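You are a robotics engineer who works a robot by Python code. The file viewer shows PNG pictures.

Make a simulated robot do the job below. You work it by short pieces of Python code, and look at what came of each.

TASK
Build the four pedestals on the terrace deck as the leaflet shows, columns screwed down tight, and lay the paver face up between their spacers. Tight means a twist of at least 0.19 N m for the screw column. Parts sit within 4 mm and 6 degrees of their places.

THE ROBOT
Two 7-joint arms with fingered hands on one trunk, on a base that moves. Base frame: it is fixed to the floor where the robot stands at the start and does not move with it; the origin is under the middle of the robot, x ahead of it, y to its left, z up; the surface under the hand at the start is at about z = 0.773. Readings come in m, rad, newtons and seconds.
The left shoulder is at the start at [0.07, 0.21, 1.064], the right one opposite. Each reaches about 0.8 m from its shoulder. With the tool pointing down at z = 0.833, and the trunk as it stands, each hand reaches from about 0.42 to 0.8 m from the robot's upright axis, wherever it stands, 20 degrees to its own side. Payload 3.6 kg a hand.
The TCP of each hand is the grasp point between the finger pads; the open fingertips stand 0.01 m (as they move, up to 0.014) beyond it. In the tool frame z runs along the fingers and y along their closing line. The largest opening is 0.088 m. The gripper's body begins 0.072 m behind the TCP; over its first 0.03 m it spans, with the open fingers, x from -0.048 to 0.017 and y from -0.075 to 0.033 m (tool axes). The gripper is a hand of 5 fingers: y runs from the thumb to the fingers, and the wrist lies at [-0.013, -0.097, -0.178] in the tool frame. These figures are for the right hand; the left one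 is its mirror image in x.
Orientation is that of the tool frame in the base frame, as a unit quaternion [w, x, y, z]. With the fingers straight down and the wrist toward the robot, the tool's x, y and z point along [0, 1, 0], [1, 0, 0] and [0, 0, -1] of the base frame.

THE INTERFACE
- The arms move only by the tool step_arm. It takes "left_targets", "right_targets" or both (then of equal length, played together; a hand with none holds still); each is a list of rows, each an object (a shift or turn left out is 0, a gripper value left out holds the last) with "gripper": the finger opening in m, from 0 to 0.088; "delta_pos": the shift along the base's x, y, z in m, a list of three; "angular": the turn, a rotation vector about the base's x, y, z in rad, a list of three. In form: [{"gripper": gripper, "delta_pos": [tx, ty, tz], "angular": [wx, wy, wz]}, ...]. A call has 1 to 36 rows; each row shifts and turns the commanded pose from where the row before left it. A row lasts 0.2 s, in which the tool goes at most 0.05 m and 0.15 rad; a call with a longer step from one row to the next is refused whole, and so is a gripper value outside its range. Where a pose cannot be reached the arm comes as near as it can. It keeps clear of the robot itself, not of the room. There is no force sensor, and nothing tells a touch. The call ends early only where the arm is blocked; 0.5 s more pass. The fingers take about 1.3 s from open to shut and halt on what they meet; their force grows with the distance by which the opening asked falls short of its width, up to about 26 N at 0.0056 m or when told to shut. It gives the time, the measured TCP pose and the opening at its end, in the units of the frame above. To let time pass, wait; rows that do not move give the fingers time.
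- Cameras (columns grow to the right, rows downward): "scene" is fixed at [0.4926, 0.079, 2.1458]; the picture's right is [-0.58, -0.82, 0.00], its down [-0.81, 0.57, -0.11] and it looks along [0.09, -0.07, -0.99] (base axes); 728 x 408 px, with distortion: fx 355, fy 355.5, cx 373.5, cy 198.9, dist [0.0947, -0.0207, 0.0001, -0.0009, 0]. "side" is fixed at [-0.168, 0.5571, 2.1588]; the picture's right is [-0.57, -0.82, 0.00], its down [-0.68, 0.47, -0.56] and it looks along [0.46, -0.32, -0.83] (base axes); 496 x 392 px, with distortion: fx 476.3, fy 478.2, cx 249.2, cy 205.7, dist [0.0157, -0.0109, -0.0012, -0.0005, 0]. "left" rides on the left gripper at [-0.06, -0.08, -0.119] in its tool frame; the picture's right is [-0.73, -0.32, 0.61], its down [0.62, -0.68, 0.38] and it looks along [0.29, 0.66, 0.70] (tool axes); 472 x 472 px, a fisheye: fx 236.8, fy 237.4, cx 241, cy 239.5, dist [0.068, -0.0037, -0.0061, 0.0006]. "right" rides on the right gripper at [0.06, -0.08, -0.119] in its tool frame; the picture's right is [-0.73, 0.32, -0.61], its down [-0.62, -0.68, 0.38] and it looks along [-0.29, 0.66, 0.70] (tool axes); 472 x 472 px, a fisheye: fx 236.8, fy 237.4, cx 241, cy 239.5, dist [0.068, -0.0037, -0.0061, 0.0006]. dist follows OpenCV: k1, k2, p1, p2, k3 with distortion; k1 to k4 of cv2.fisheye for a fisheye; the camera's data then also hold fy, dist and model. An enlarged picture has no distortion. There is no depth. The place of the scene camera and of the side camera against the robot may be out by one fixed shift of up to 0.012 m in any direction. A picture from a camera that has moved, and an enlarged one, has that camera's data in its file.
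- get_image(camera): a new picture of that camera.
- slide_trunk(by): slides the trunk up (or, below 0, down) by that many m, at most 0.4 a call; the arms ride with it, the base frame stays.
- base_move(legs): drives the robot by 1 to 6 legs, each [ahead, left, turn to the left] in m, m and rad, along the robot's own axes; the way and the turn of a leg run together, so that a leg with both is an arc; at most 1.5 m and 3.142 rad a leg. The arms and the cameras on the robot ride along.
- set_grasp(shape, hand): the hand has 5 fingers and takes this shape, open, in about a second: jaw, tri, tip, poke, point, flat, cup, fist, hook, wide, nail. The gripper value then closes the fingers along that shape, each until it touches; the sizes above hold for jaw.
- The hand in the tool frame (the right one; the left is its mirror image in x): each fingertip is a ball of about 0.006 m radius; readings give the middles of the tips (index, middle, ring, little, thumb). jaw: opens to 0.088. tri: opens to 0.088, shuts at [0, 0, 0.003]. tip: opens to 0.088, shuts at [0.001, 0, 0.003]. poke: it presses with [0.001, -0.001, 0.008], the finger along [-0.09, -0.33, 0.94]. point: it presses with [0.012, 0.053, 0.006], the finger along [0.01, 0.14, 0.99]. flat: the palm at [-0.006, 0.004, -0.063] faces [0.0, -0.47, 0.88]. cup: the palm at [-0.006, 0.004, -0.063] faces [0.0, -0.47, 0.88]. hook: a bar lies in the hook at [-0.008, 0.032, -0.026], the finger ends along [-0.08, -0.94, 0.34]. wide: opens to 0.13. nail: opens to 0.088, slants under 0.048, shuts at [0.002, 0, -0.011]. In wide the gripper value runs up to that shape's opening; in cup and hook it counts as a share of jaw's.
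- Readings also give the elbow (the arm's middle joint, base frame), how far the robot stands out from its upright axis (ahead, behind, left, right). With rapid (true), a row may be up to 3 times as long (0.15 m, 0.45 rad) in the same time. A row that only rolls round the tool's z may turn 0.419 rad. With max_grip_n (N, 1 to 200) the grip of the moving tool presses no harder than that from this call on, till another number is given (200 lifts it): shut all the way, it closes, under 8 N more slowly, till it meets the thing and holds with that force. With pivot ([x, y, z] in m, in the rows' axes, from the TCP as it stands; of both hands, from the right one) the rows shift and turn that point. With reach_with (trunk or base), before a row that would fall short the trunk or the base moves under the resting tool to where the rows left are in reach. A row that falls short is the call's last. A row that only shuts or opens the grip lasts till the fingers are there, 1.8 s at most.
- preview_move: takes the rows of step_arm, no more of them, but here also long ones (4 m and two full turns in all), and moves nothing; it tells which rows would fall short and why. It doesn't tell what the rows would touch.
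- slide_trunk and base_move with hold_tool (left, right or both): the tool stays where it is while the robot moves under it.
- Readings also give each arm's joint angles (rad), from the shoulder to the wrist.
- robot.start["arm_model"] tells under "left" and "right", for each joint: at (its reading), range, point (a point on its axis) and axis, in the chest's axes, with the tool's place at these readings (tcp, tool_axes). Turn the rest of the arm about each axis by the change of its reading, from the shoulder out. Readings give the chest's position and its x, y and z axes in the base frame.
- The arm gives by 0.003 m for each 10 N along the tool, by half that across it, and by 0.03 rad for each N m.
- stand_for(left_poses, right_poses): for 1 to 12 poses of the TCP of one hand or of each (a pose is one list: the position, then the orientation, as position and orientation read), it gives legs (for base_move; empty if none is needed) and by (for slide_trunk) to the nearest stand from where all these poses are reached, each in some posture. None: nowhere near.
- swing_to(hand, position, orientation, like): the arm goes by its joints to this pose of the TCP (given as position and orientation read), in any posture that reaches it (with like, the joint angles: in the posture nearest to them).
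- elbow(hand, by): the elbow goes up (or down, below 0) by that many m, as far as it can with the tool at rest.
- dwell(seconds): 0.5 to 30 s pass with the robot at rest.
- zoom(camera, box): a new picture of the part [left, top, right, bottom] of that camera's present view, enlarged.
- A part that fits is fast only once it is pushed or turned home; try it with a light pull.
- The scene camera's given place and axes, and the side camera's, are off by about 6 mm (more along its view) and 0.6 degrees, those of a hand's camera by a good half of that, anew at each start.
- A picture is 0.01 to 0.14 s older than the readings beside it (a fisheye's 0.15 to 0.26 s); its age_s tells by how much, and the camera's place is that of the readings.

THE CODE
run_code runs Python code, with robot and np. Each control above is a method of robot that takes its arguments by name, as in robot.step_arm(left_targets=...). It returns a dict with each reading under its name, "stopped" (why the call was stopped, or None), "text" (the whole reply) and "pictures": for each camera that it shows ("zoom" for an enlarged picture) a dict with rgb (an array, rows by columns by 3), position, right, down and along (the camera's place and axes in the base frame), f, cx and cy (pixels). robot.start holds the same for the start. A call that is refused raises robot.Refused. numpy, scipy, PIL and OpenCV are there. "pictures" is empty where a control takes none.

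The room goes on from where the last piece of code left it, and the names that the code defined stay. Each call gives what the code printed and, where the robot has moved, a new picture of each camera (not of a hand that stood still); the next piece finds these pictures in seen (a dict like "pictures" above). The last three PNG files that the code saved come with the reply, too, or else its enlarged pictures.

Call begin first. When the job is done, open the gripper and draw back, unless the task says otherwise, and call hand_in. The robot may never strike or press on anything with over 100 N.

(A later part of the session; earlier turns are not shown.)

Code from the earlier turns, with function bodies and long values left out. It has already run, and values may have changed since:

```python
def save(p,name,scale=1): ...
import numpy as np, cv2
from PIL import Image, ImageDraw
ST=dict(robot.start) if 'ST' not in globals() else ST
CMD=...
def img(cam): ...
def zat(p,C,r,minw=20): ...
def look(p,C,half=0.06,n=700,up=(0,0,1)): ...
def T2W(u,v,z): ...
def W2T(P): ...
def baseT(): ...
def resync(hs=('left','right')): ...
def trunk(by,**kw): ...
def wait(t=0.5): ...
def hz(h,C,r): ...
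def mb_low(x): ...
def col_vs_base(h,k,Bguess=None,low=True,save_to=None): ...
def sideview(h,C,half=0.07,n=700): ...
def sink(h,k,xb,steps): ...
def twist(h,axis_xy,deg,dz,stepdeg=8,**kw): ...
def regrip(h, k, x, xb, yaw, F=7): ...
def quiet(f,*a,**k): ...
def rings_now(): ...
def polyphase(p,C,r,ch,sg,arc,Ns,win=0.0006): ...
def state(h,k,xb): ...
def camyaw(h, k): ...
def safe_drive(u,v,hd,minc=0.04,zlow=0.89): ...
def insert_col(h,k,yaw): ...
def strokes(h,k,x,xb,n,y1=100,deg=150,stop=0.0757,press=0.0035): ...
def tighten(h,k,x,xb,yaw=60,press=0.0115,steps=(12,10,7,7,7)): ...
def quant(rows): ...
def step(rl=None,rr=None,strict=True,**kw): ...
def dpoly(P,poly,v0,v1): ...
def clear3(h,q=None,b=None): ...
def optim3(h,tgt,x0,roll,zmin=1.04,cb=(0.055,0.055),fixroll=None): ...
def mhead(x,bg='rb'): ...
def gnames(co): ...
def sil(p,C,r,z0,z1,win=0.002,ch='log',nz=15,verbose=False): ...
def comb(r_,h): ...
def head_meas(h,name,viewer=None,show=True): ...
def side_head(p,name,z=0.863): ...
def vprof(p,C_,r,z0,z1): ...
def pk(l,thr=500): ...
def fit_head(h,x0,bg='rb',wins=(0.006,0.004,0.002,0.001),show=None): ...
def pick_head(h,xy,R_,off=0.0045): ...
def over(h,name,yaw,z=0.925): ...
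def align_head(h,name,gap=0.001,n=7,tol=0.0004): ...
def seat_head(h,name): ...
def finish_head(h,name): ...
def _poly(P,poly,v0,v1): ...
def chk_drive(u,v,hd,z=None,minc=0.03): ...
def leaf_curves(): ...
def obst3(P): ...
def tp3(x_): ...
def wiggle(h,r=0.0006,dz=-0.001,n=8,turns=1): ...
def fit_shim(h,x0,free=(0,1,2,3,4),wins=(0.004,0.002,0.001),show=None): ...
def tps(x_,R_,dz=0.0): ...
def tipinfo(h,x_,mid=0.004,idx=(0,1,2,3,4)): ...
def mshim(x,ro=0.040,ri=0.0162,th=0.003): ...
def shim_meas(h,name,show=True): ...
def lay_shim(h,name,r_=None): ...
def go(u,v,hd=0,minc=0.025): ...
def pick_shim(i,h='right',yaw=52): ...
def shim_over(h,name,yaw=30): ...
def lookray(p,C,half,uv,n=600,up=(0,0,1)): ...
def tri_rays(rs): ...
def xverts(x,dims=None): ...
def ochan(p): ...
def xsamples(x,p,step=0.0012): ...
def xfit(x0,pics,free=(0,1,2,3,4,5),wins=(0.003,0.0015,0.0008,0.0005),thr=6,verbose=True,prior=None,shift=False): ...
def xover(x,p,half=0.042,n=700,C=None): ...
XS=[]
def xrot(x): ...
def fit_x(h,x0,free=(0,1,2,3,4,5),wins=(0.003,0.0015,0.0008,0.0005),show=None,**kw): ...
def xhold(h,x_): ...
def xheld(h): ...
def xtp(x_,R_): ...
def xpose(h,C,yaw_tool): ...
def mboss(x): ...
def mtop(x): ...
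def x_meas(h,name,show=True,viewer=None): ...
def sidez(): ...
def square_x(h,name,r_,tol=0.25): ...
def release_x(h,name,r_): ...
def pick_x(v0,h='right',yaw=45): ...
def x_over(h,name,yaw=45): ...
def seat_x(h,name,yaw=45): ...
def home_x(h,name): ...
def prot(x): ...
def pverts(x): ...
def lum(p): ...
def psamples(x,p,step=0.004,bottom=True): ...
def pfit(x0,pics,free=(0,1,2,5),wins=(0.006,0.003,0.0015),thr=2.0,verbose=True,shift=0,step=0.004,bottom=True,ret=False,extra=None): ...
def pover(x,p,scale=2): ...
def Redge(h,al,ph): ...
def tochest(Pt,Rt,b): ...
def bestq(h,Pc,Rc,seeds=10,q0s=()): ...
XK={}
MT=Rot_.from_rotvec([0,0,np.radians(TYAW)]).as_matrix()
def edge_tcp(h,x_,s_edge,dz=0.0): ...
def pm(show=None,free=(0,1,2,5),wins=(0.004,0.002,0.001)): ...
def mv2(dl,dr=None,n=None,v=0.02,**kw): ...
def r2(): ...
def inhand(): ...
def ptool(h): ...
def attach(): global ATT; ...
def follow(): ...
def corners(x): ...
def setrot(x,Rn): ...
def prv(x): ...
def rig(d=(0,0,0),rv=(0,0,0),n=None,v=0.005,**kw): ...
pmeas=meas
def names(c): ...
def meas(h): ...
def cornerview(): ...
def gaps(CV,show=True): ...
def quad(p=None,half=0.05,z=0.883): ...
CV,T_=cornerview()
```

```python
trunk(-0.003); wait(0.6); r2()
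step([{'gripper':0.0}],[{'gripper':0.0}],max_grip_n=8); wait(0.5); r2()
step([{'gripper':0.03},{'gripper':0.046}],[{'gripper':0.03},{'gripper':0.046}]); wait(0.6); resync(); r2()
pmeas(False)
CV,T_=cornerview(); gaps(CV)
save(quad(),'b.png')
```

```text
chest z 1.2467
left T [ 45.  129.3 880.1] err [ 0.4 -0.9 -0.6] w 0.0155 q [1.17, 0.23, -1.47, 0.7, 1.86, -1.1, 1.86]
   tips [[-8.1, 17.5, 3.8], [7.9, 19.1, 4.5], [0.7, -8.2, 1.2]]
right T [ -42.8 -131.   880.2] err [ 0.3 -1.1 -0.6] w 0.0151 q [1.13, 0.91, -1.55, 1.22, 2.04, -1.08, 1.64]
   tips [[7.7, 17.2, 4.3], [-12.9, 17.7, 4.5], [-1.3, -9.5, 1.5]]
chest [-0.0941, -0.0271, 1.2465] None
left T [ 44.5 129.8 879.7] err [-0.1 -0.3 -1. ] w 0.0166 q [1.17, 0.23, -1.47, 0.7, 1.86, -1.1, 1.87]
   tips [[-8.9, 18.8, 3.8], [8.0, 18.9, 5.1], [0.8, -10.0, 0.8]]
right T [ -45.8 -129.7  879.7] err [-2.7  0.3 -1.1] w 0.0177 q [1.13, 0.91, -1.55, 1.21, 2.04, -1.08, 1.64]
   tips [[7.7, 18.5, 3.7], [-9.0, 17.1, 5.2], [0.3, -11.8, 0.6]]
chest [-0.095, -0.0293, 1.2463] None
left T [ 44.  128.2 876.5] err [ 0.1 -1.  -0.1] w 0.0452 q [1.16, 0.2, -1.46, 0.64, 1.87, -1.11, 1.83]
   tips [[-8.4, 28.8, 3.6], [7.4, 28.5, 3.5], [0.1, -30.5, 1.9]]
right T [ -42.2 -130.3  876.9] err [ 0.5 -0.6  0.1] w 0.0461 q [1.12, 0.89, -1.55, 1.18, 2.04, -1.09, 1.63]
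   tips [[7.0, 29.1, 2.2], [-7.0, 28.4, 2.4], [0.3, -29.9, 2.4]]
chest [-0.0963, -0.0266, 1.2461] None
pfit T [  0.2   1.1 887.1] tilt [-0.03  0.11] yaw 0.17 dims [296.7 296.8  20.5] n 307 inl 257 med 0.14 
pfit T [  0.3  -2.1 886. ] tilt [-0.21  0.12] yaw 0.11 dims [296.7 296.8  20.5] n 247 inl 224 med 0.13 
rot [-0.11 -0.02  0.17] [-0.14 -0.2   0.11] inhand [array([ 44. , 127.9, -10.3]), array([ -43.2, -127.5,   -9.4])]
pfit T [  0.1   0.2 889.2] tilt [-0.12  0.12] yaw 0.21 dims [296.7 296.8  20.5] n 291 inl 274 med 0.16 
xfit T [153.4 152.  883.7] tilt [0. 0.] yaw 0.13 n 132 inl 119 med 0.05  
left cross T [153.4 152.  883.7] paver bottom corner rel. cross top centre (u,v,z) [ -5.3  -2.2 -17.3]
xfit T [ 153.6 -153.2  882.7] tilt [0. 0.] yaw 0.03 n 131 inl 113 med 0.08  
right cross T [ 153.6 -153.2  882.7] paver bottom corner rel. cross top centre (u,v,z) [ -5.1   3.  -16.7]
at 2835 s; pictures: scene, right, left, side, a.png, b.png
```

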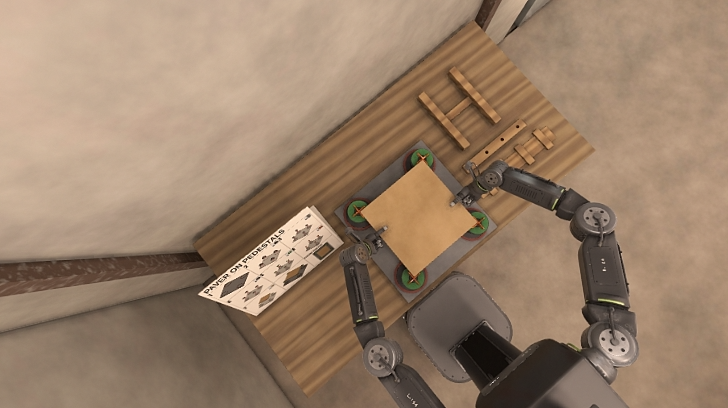

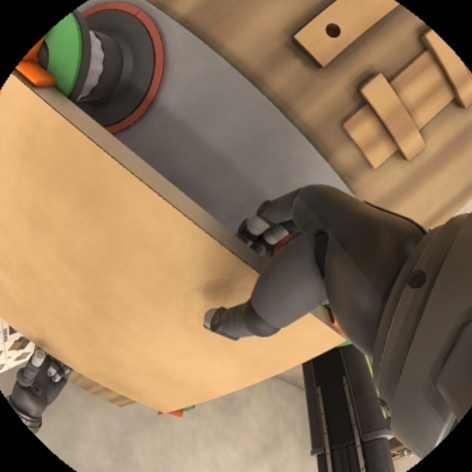

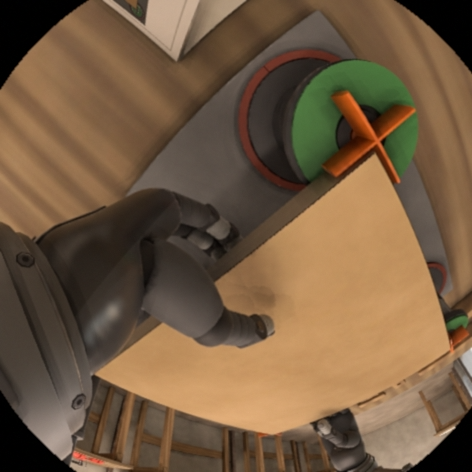

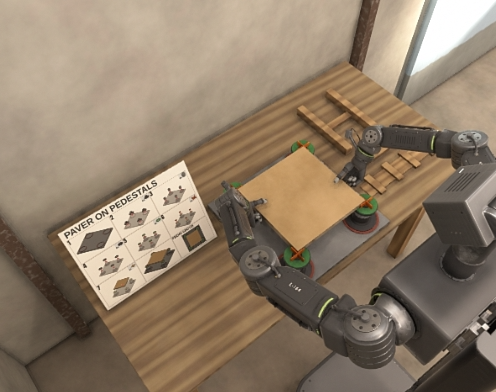

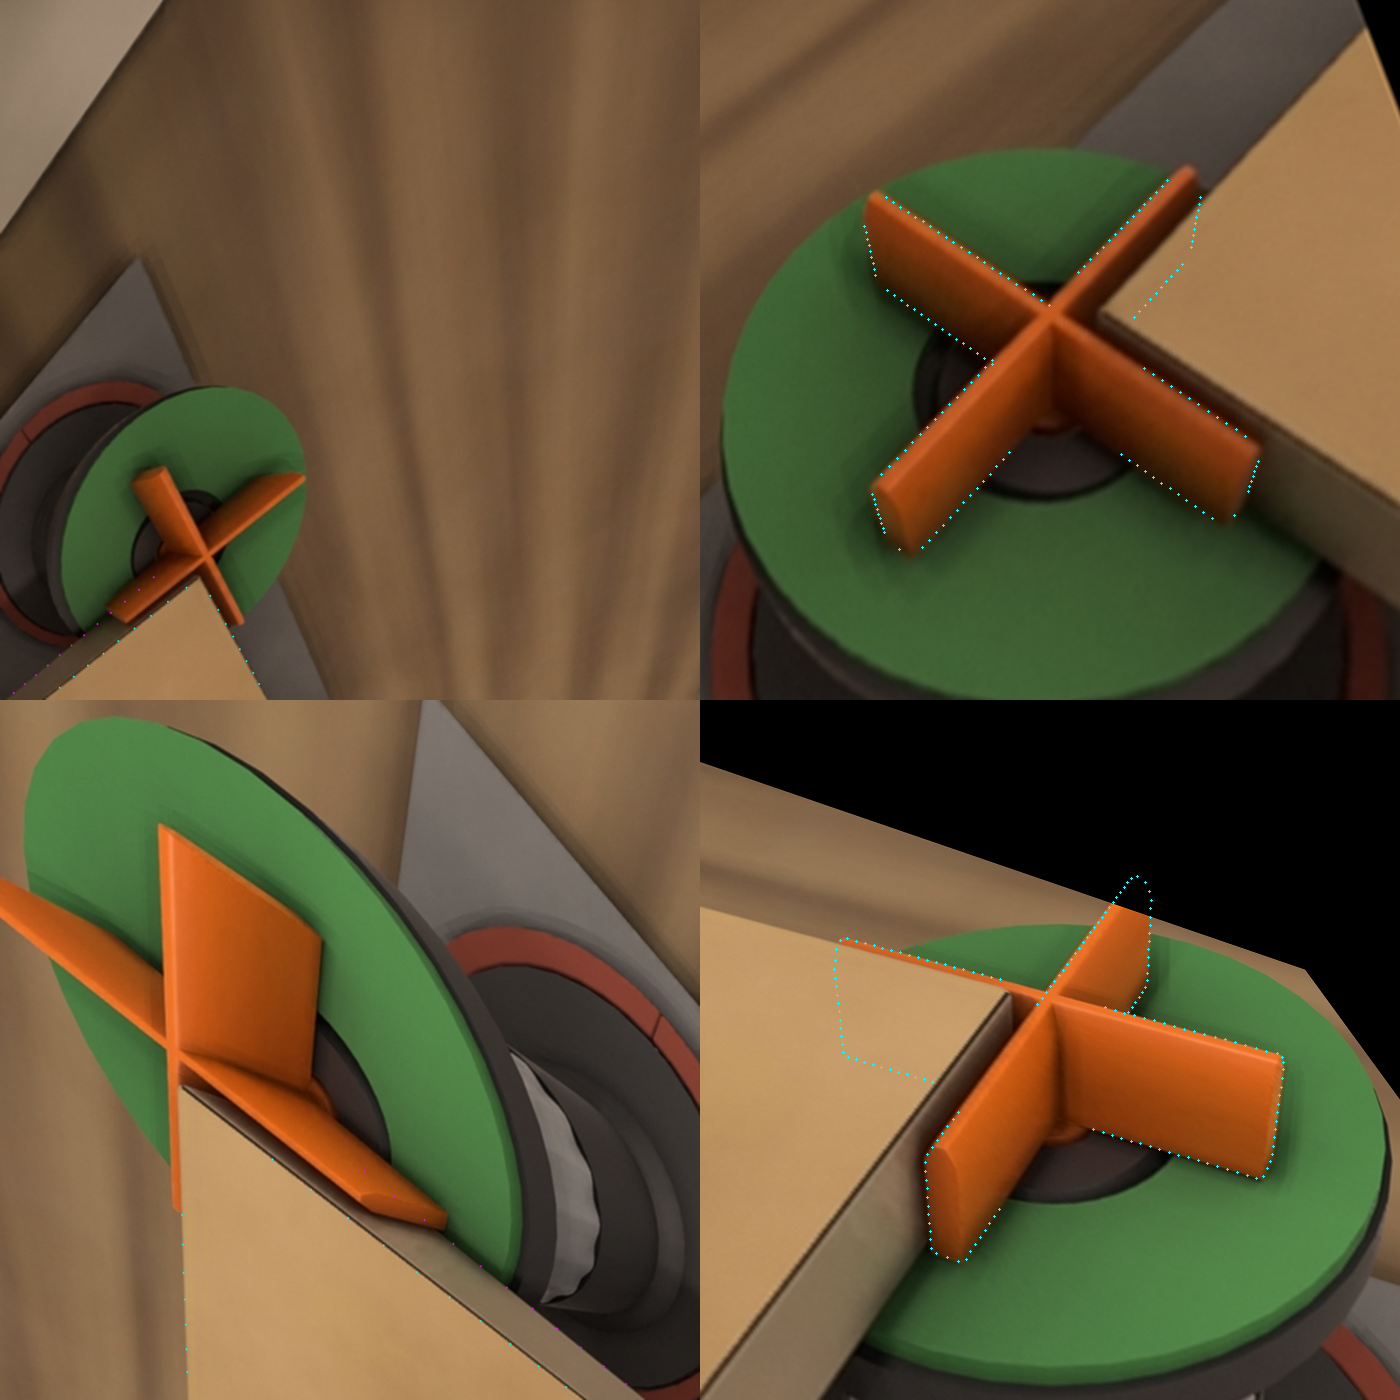

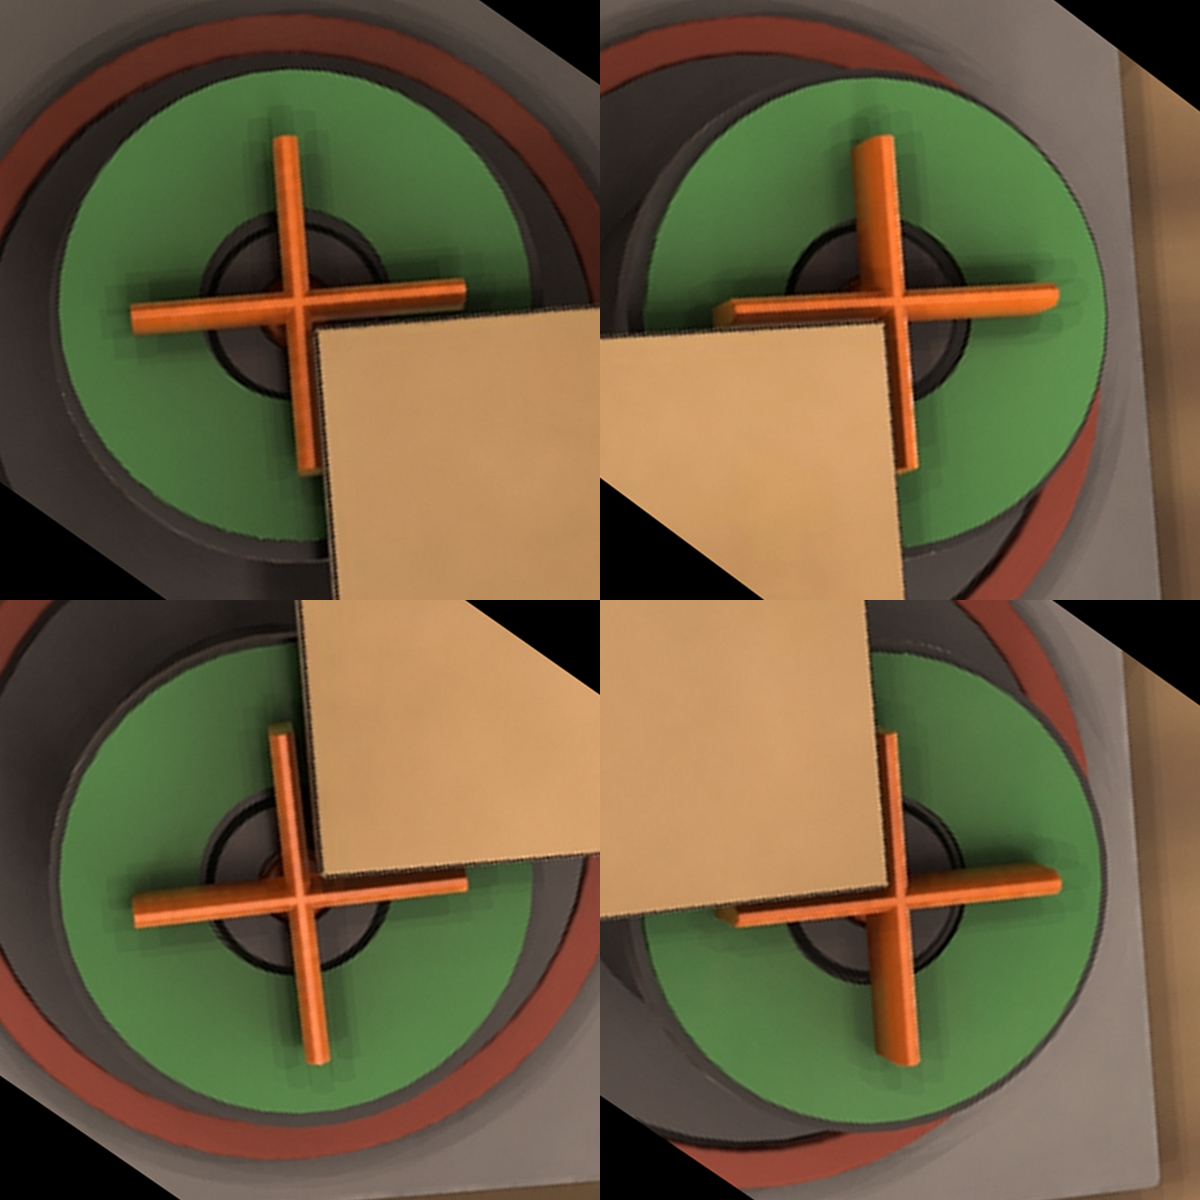

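```python
n=5
rl=[{'delta_pos':(MT@np.array([0,0.05,0])/n).round(4).tolist()} for i in range(n)]
rr=[{'delta_pos':(MT@np.array([0,-0.05,0])/n).round(4).tolist()} for i in range(n)]
pv=robot.preview_move(left_targets=rl,right_targets=rr); print(pv['text'][:600])
assert 'short' not in pv['text'].split('\n')[0] or True
```

```text
every row is in reach
left fingertips at the last pose, as now bent (base frame): [[0.521, 0.092, 0.847], [0.505, 0.09, 0.848], [0.492, 0.123, 0.9], [0.482, 0.127, 0.903], [0.517, 0.071, 0.903]]
right fingertips at the last pose, as now bent (base frame): [[0.463, -0.288, 0.848], [0.449, -0.289, 0.848], [0.439, -0.323, 0.899], [0.431, -0.329, 0.903], [0.456, -0.268, 0.903]]
at 2835 s; pictures: scene, side
```

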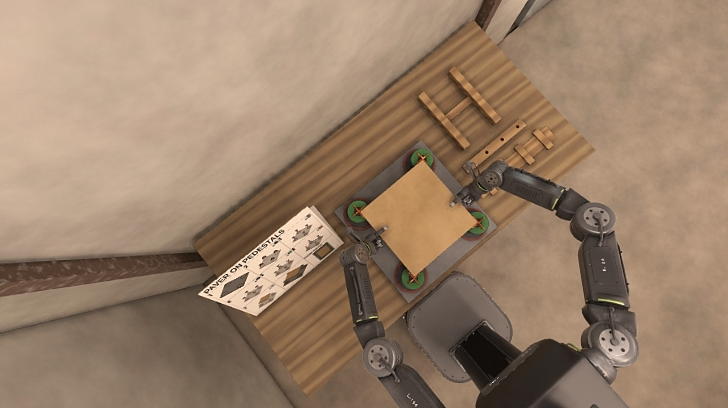

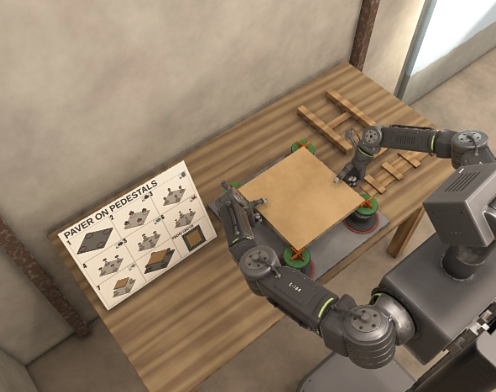

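```python
step(rl,rr); wait(0.5); r2()
for h in CMD:
    P,R=meas(h); print(h,[(W2T(P+R@np.array(t))*1e3).round(0).tolist() for t in ST[h+'_fingertips']])
pmeas()
```

```text
left T [ 43.6 178.2 875.7] err [-0.1 -1.  -0.9] w 0.0452 q [1.15, 0.31, -1.42, 0.7, 1.87, -1.14, 1.78]
   tips [[-8.4, 28.8, 3.6], [7.4, 28.5, 3.5], [0.1, -30.5, 1.9]]
right T [ -42.  -180.1  876.2] err [ 0.5 -0.3 -0.6] w 0.0461 q [1.1, 0.91, -1.51, 1.04, 2.08, -1.18, 1.48]
   tips [[7.0, 29.1, 2.2], [-7.0, 28.4, 2.4], [0.3, -29.9, 2.4]]
chest [-0.0964, -0.0265, 1.2461] None
left [[51.0, 186.0, 847.0], [35.0, 186.0, 848.0], [24.0, 220.0, 900.0], [13.0, 225.0, 903.0], [45.0, 165.0, 903.0]]
right [[-36.0, -189.0, 848.0], [-50.0, -188.0, 849.0], [-62.0, -220.0, 900.0], [-71.0, -225.0, 903.0], [-41.0, -167.0, 903.0]]
pfit T [  0.4   1.8 887. ] tilt [-0.06  0.15] yaw 0.12 dims [296.7 296.8  20.5] n 338 inl 251 med 0.25 
pfit T [ -2.3  -0.5 885.3] tilt [-0.33 -0.1 ] yaw -0.07 dims [296.7 296.8  20.5] n 255 inl 229 med 0.11 
rot [-0.16 -0.05  0.12] [ 0.08 -0.34 -0.07] inhand [array([ 43.6, 177.4, -10. ]), array([ -40.1, -179.3,   -8. ])]
pfit T [  0.1   0.2 889.4] tilt [-0.19  0.03] yaw 0.21 dims [296.7 296.8  20.5] n 292 inl 289 med 0.14
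at 2837 s; pictures: scene, right, left, side, a.png
```

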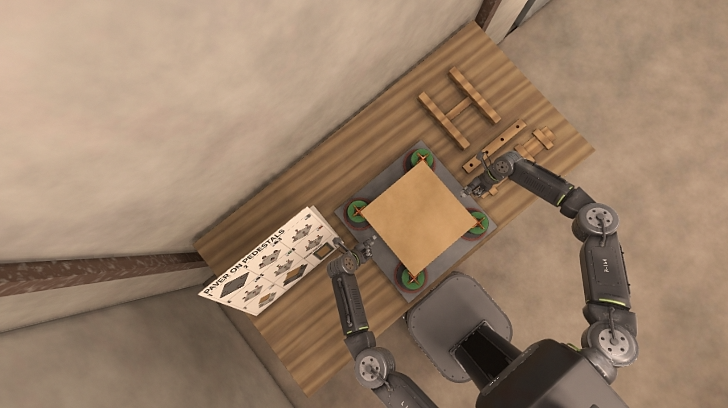

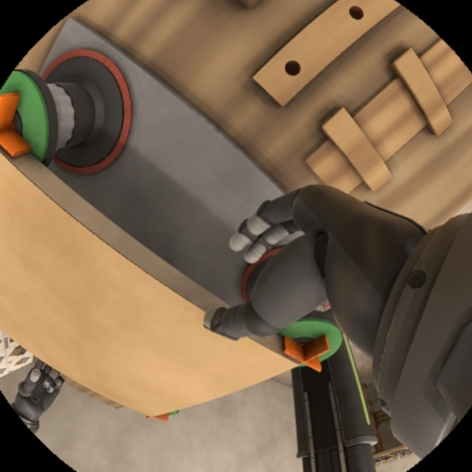

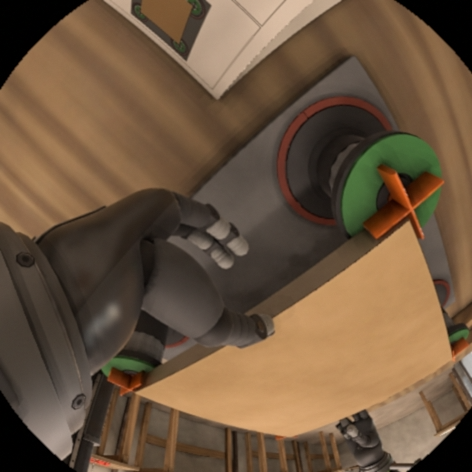

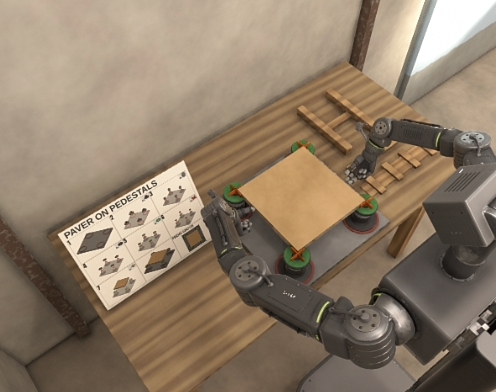

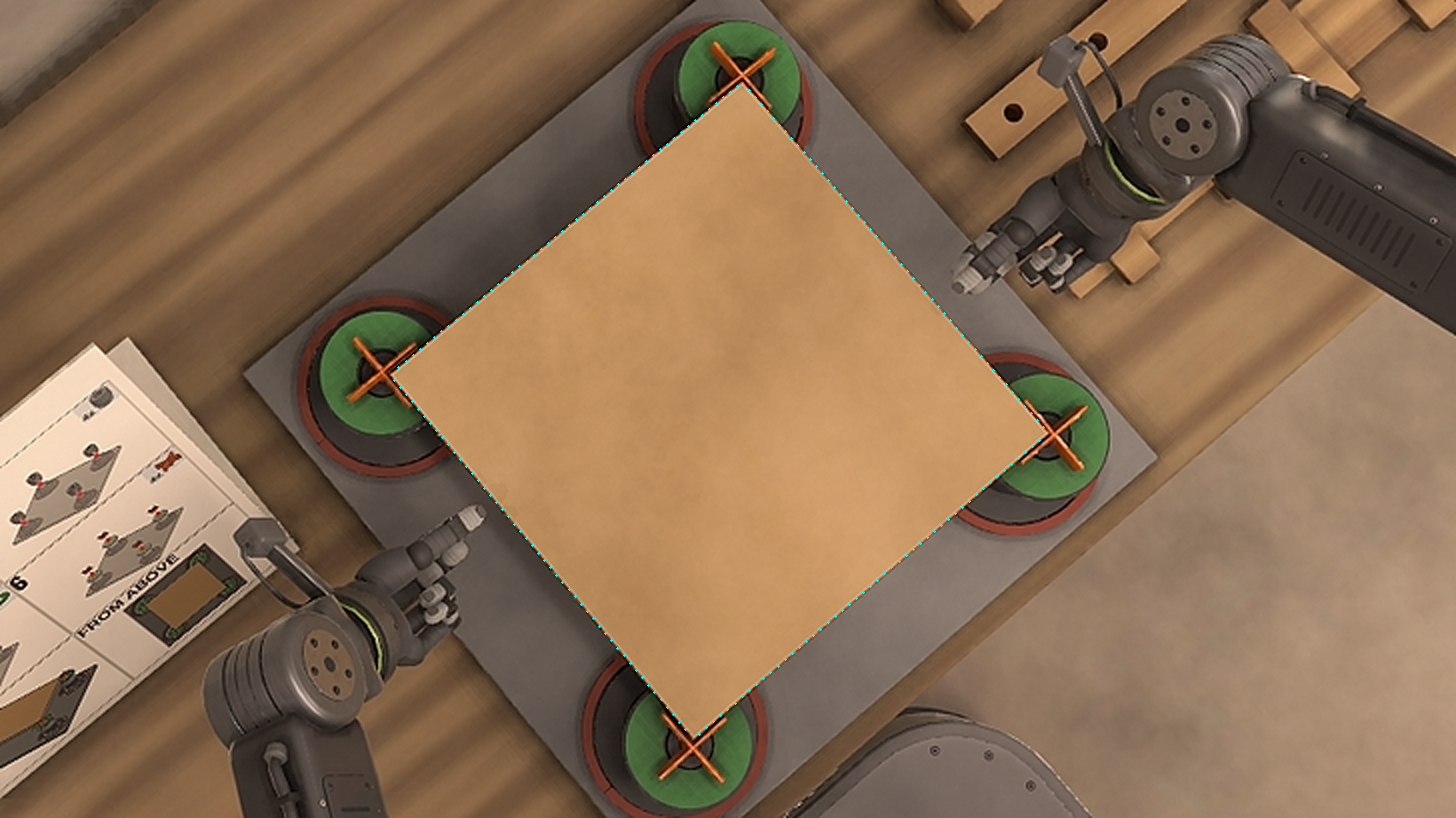

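```python
T=[]
for h,k in(('left','FL'),('right','FR'),('left','NL'),('right','NR')):
    C=np.array(XK[k][:3],float); C[2]=0.868
    try:
        pw,pzz=hz(h,C,0.055); o=look(pzz,C,0.06); o=o['rgb'] if isinstance(o,dict) else o
        T.append(np.array(Image.fromarray(np.asarray(o).astype(np.uint8)).resize((650,650))))
    except Exception as e: print(k,e); T.append(np.zeros((650,650,3),np.uint8))
save(np.vstack([np.hstack(T[:2]),np.hstack(T[2:])]),'a.png')
trunk(0.14); wait(0.5); r2()
step([{'gripper':0.088}],[{'gripper':0.088}],max_grip_n=200)
pl=robot.zoom(camera='side',box=[50,150,230,320])['pictures']['zoom']; save(pl,'b.png')
```

```text
chest z 1.3813
left T [  43.9  178.2 1014.9] err [-0.2  0.4 -0.7] w 0.0452 q [1.17, 0.32, -1.48, 0.72, 1.92, -1.13, 1.78]
   tips [[-8.4, 28.8, 3.6], [7.4, 28.5, 3.5], [0.1, -30.5, 1.9]]
right T [ -41.7 -182.3 1015.9] err [ 0.4 -0.5 -0.1] w 0.0461 q [1.12, 0.92, -1.54, 1.06, 2.09, -1.17, 1.49]
   tips [[7.0, 29.1, 2.2], [-7.0, 28.4, 2.4], [0.3, -29.9, 2.4]]
chest [-0.0954, -0.0283, 1.3814] None
at 2845 s; pictures: scene, right, left, side, a.png, b.png
```

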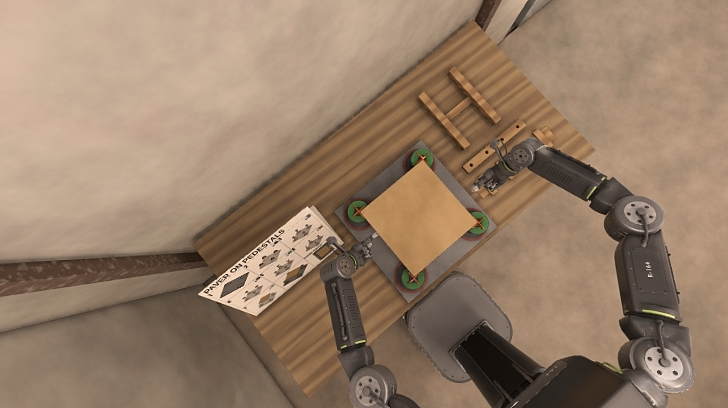

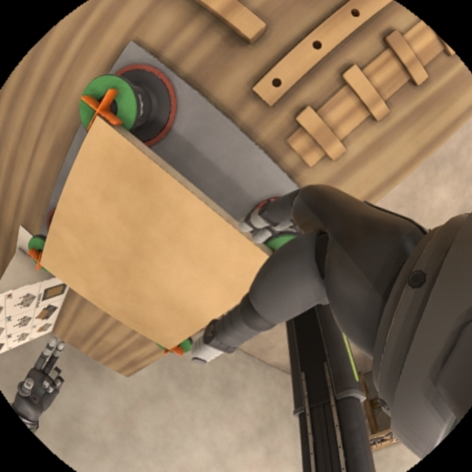

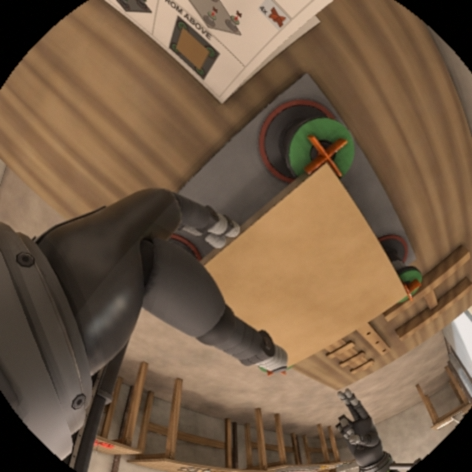

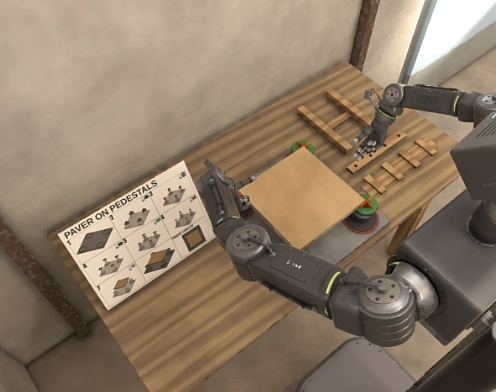

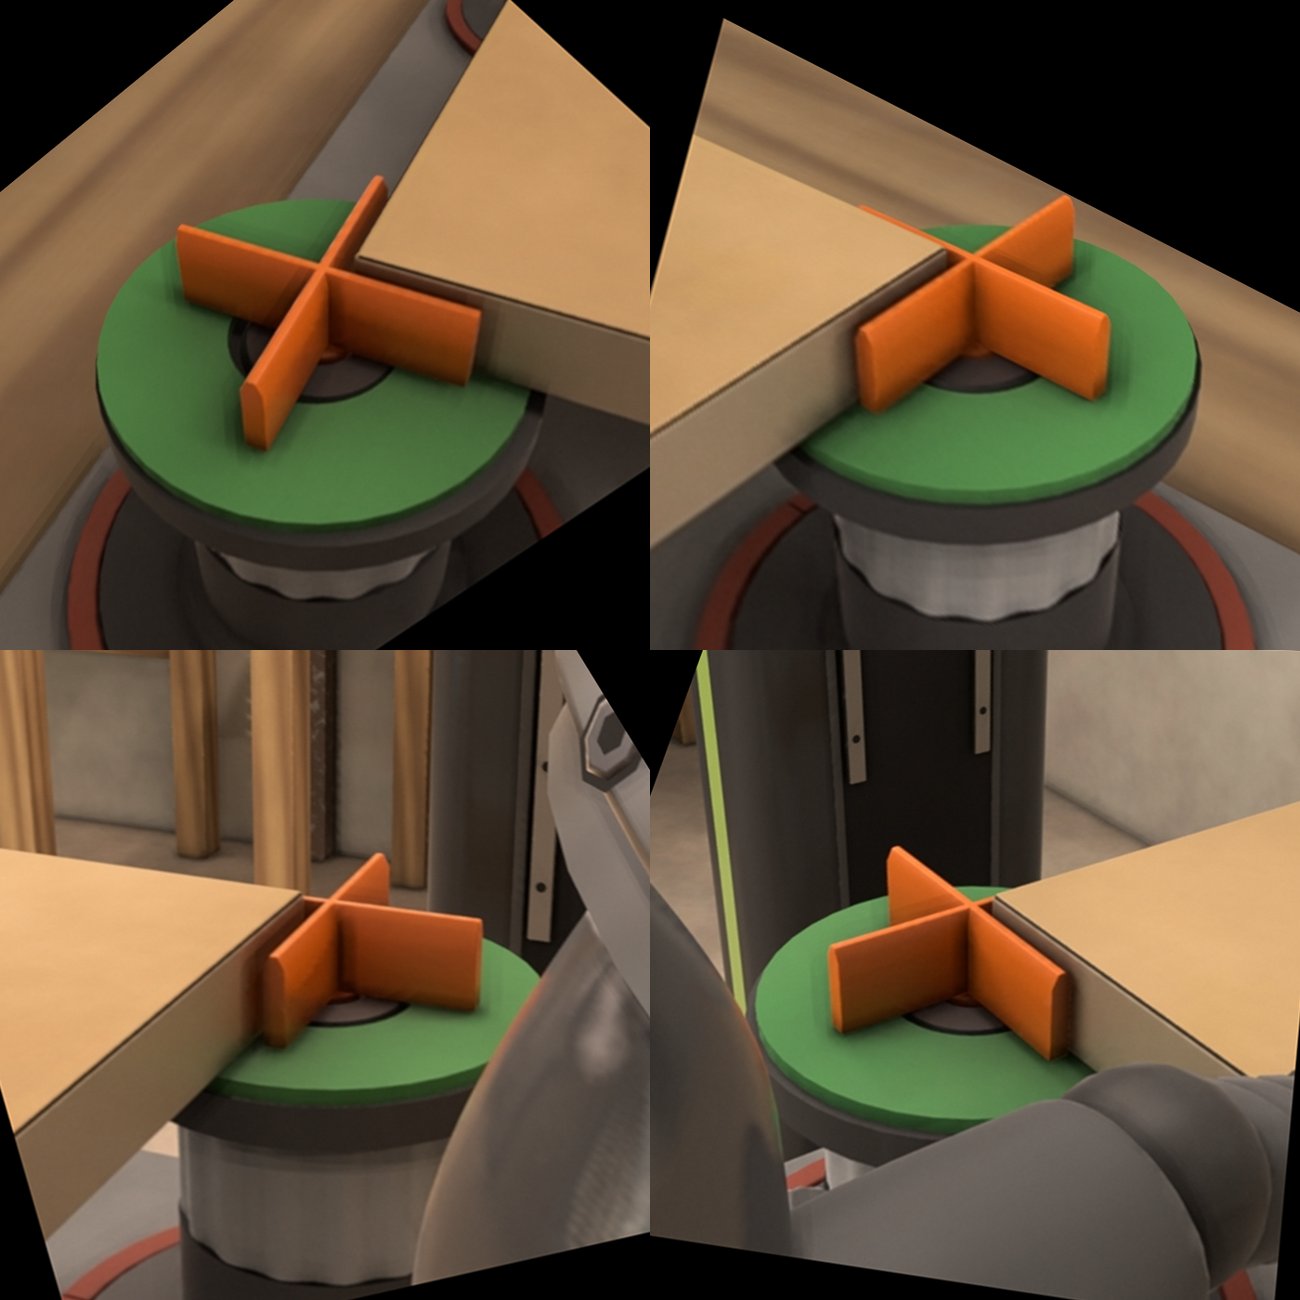

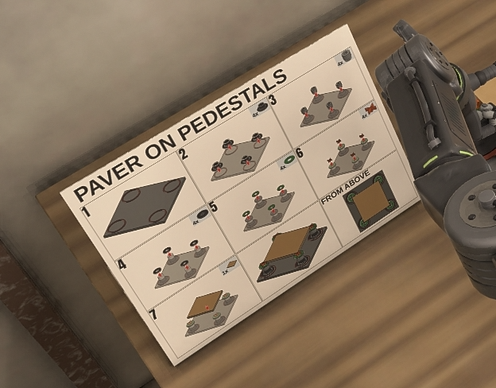

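```python
b=baseT(); go(b[0]-0.2,b[1],0,minc=0.025); wait(3); r2()
PZ=zat(img('scene'),T2W(0,0,0.89),0.30)
XS=pfit(XS,[PZ],free=(0,1,2,5),wins=(0.004,0.002,0.001),bottom=False)
for k in XK:
    pz_=zat(img('scene'),np.array(XK[k][:3]),0.055)
    print(k,end=' '); xfit(np.array(XK[k],float),[pz_],free=(0,1,5),wins=(0.002,0.001,0.0005))
save(PZ,'a.png')
save(zat(img('side'),T2W(0,0,0.85),0.3),'b.png')
```

```text
{'sheet': (0.146, 'left', 'fing'), 'strut': (0.183, 'left', 'fing'), 'foot': (0.209, 'left', 'fing'), 'ped': (0.078, 'right', 'tips'), 'wall': (0.356, 'left', 'cam'), 'body': (0.336,)}
base now [-0.7723  0.1141] head -0.00 z 1.3817
left T [-158.5  180.1 1017.4] err [-2.3  1.   1.4] w 0.0821 q [1.17, 0.32, -1.48, 0.72, 1.92, -1.13, 1.78]
   tips [[-8.0, 48.8, 2.7], [8.1, 48.9, 3.7], [-0.3, -50.0, 1.1]]
right T [-241.8 -178.6 1016.5] err [-0.2  1.7  1. ] w 0.0845 q [1.12, 0.92, -1.54, 1.06, 2.09, -1.17, 1.49]
   tips [[8.1, 49.1, 2.8], [-6.7, 49.6, 3.6], [0.0, -50.2, 0.8]]
chest [-0.2969, -0.0439, 1.3823] None
pfit T [  0.1   0.2 889.1] tilt [-0.19  0.03] yaw 0.20 dims [296.7 296.8  20.5] n 292 inl 282 med 0.15 
FL xfit T [153.4 151.4 882.9] tilt [0. 0.] yaw 0.08 n 129 inl 103 med 0.08  
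FR xfit T [ 152.8 -152.2  882.9] tilt [0. 0.] yaw 0.01 n 136 inl 129 med 0.11  
NL xfit T [-153.7  151.7  882.9] tilt [0. 0.] yaw 1.88 n 129 inl 120 med 0.05  
NR xfit T [-151.9 -152.7  882.9] tilt [0. 0.] yaw -0.31 n 141 inl 129 med 0.07
at 2850 s; pictures: scene, right, left, side, a.png, b.png
```

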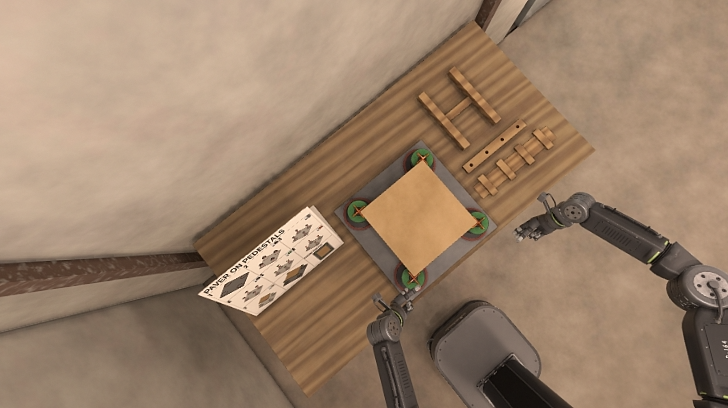

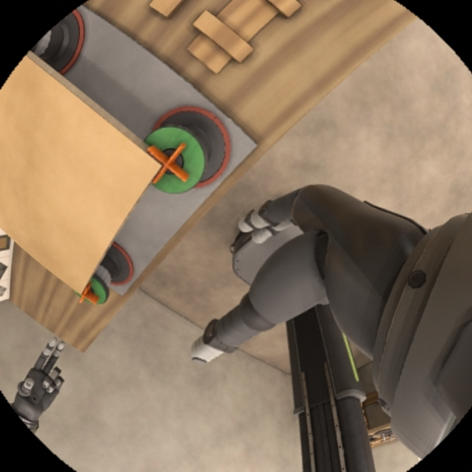

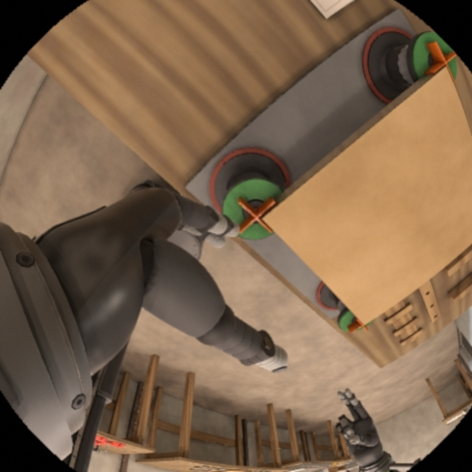

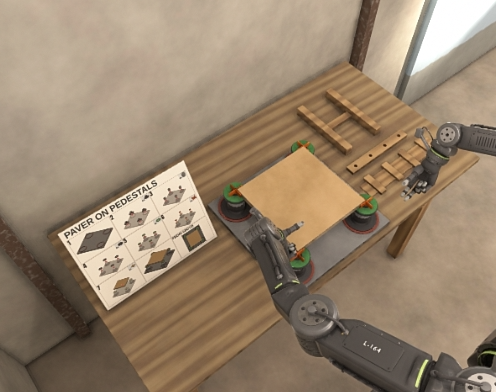

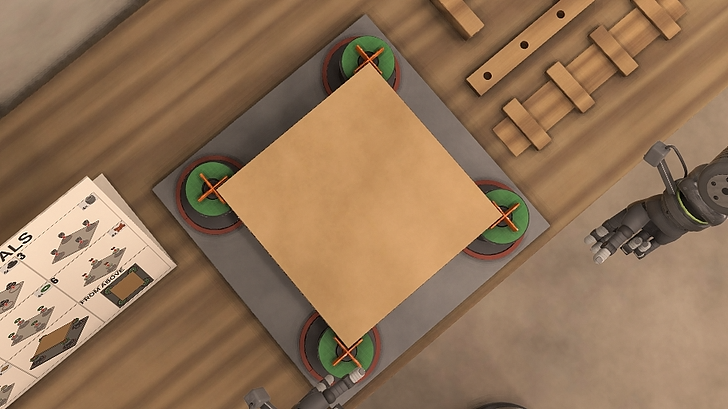

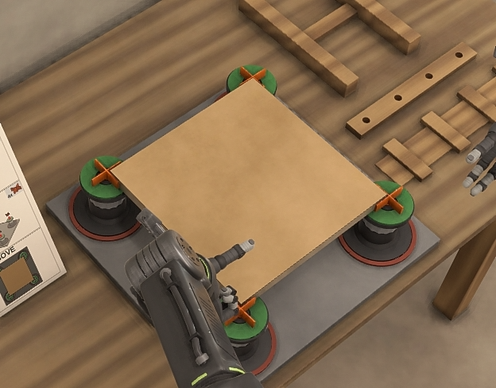

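```python
b=baseT(); go(b[0]-0.15,b[1],0,minc=0.025); wait(2); r2()
PZ=zat(img('scene'),T2W(0,0,0.89),0.30)
XS=pfit(XS,[PZ],free=(0,1,2,5),wins=(0.004,0.002,0.001),bottom=False)
save(PZ,'a.png'); save(zat(img('side'),T2W(0,0,0.85),0.3),'b.png')
```

```text
{'sheet': (0.319, 'left', 'fing'), 'strut': (0.338, 'left', 'fing'), 'foot': (0.323, 'left', 'fing'), 'ped': (0.079, 'left', 'tips'), 'wall': (0.559, 'left', 'cam'), 'body': (0.479,)}
base now [-0.928   0.1152] head 0.09 z 1.382
left T [-309.7  181.2 1014.6] err [ 1.3 -1.  -3.2] w 0.0821 q [1.17, 0.32, -1.48, 0.72, 1.92, -1.13, 1.78]
   tips [[-8.0, 48.8, 2.7], [8.1, 48.9, 3.7], [-0.3, -50.0, 1.1]]
right T [-395.2 -178.5 1015.4] err [ 0.5  0.1 -1.8] w 0.0845 q [1.12, 0.92, -1.54, 1.06, 2.09, -1.17, 1.49]
   tips [[8.1, 49.1, 2.8], [-6.7, 49.6, 3.6], [0.0, -50.2, 0.8]]
chest [-0.4479, -0.055, 1.3826] None
pfit T [  0.1   0.2 889.1] tilt [-0.19  0.03] yaw 0.20 dims [296.7 296.8  20.5] n 292 inl 283 med 0.16
at 2854 s; pictures: scene, right, left, side, a.png, b.png
```

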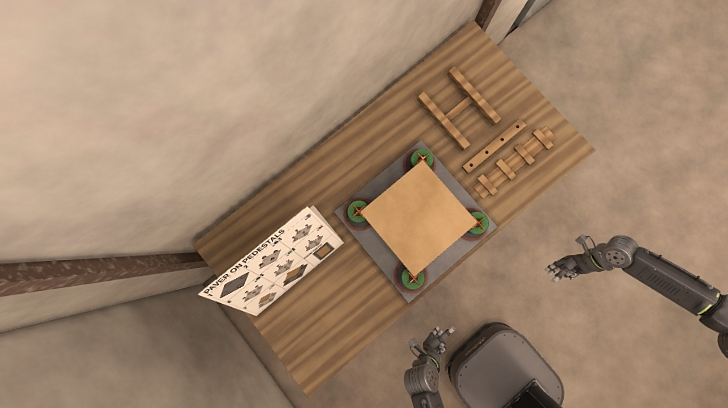

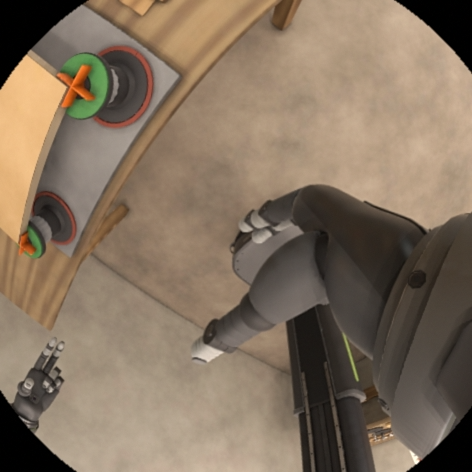

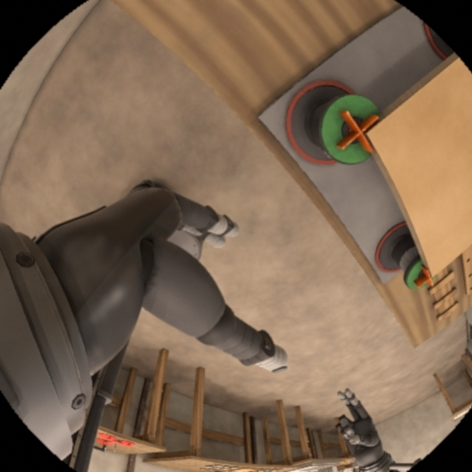

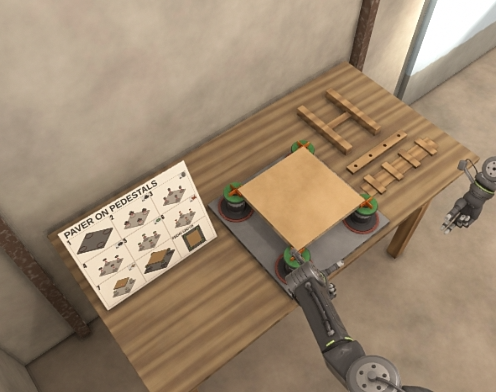

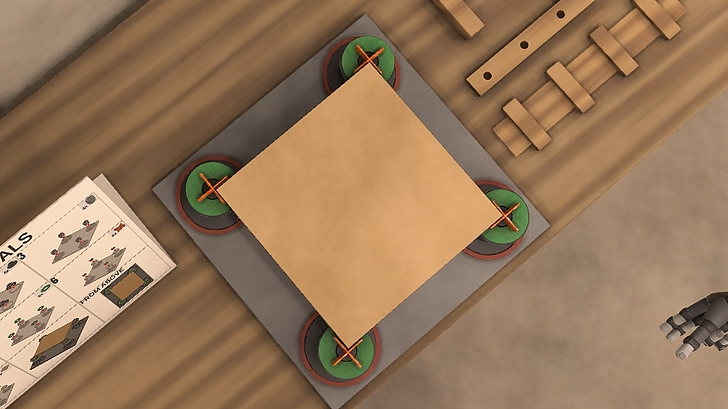

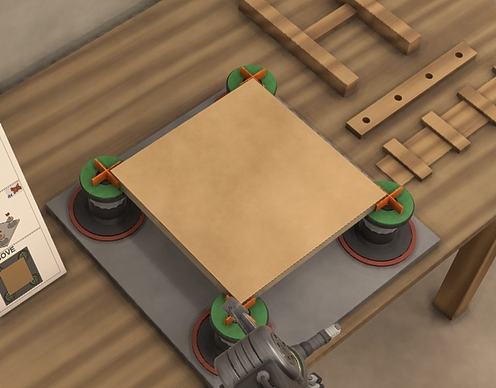

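Request:
hand_in()

```text
Handed in.
```

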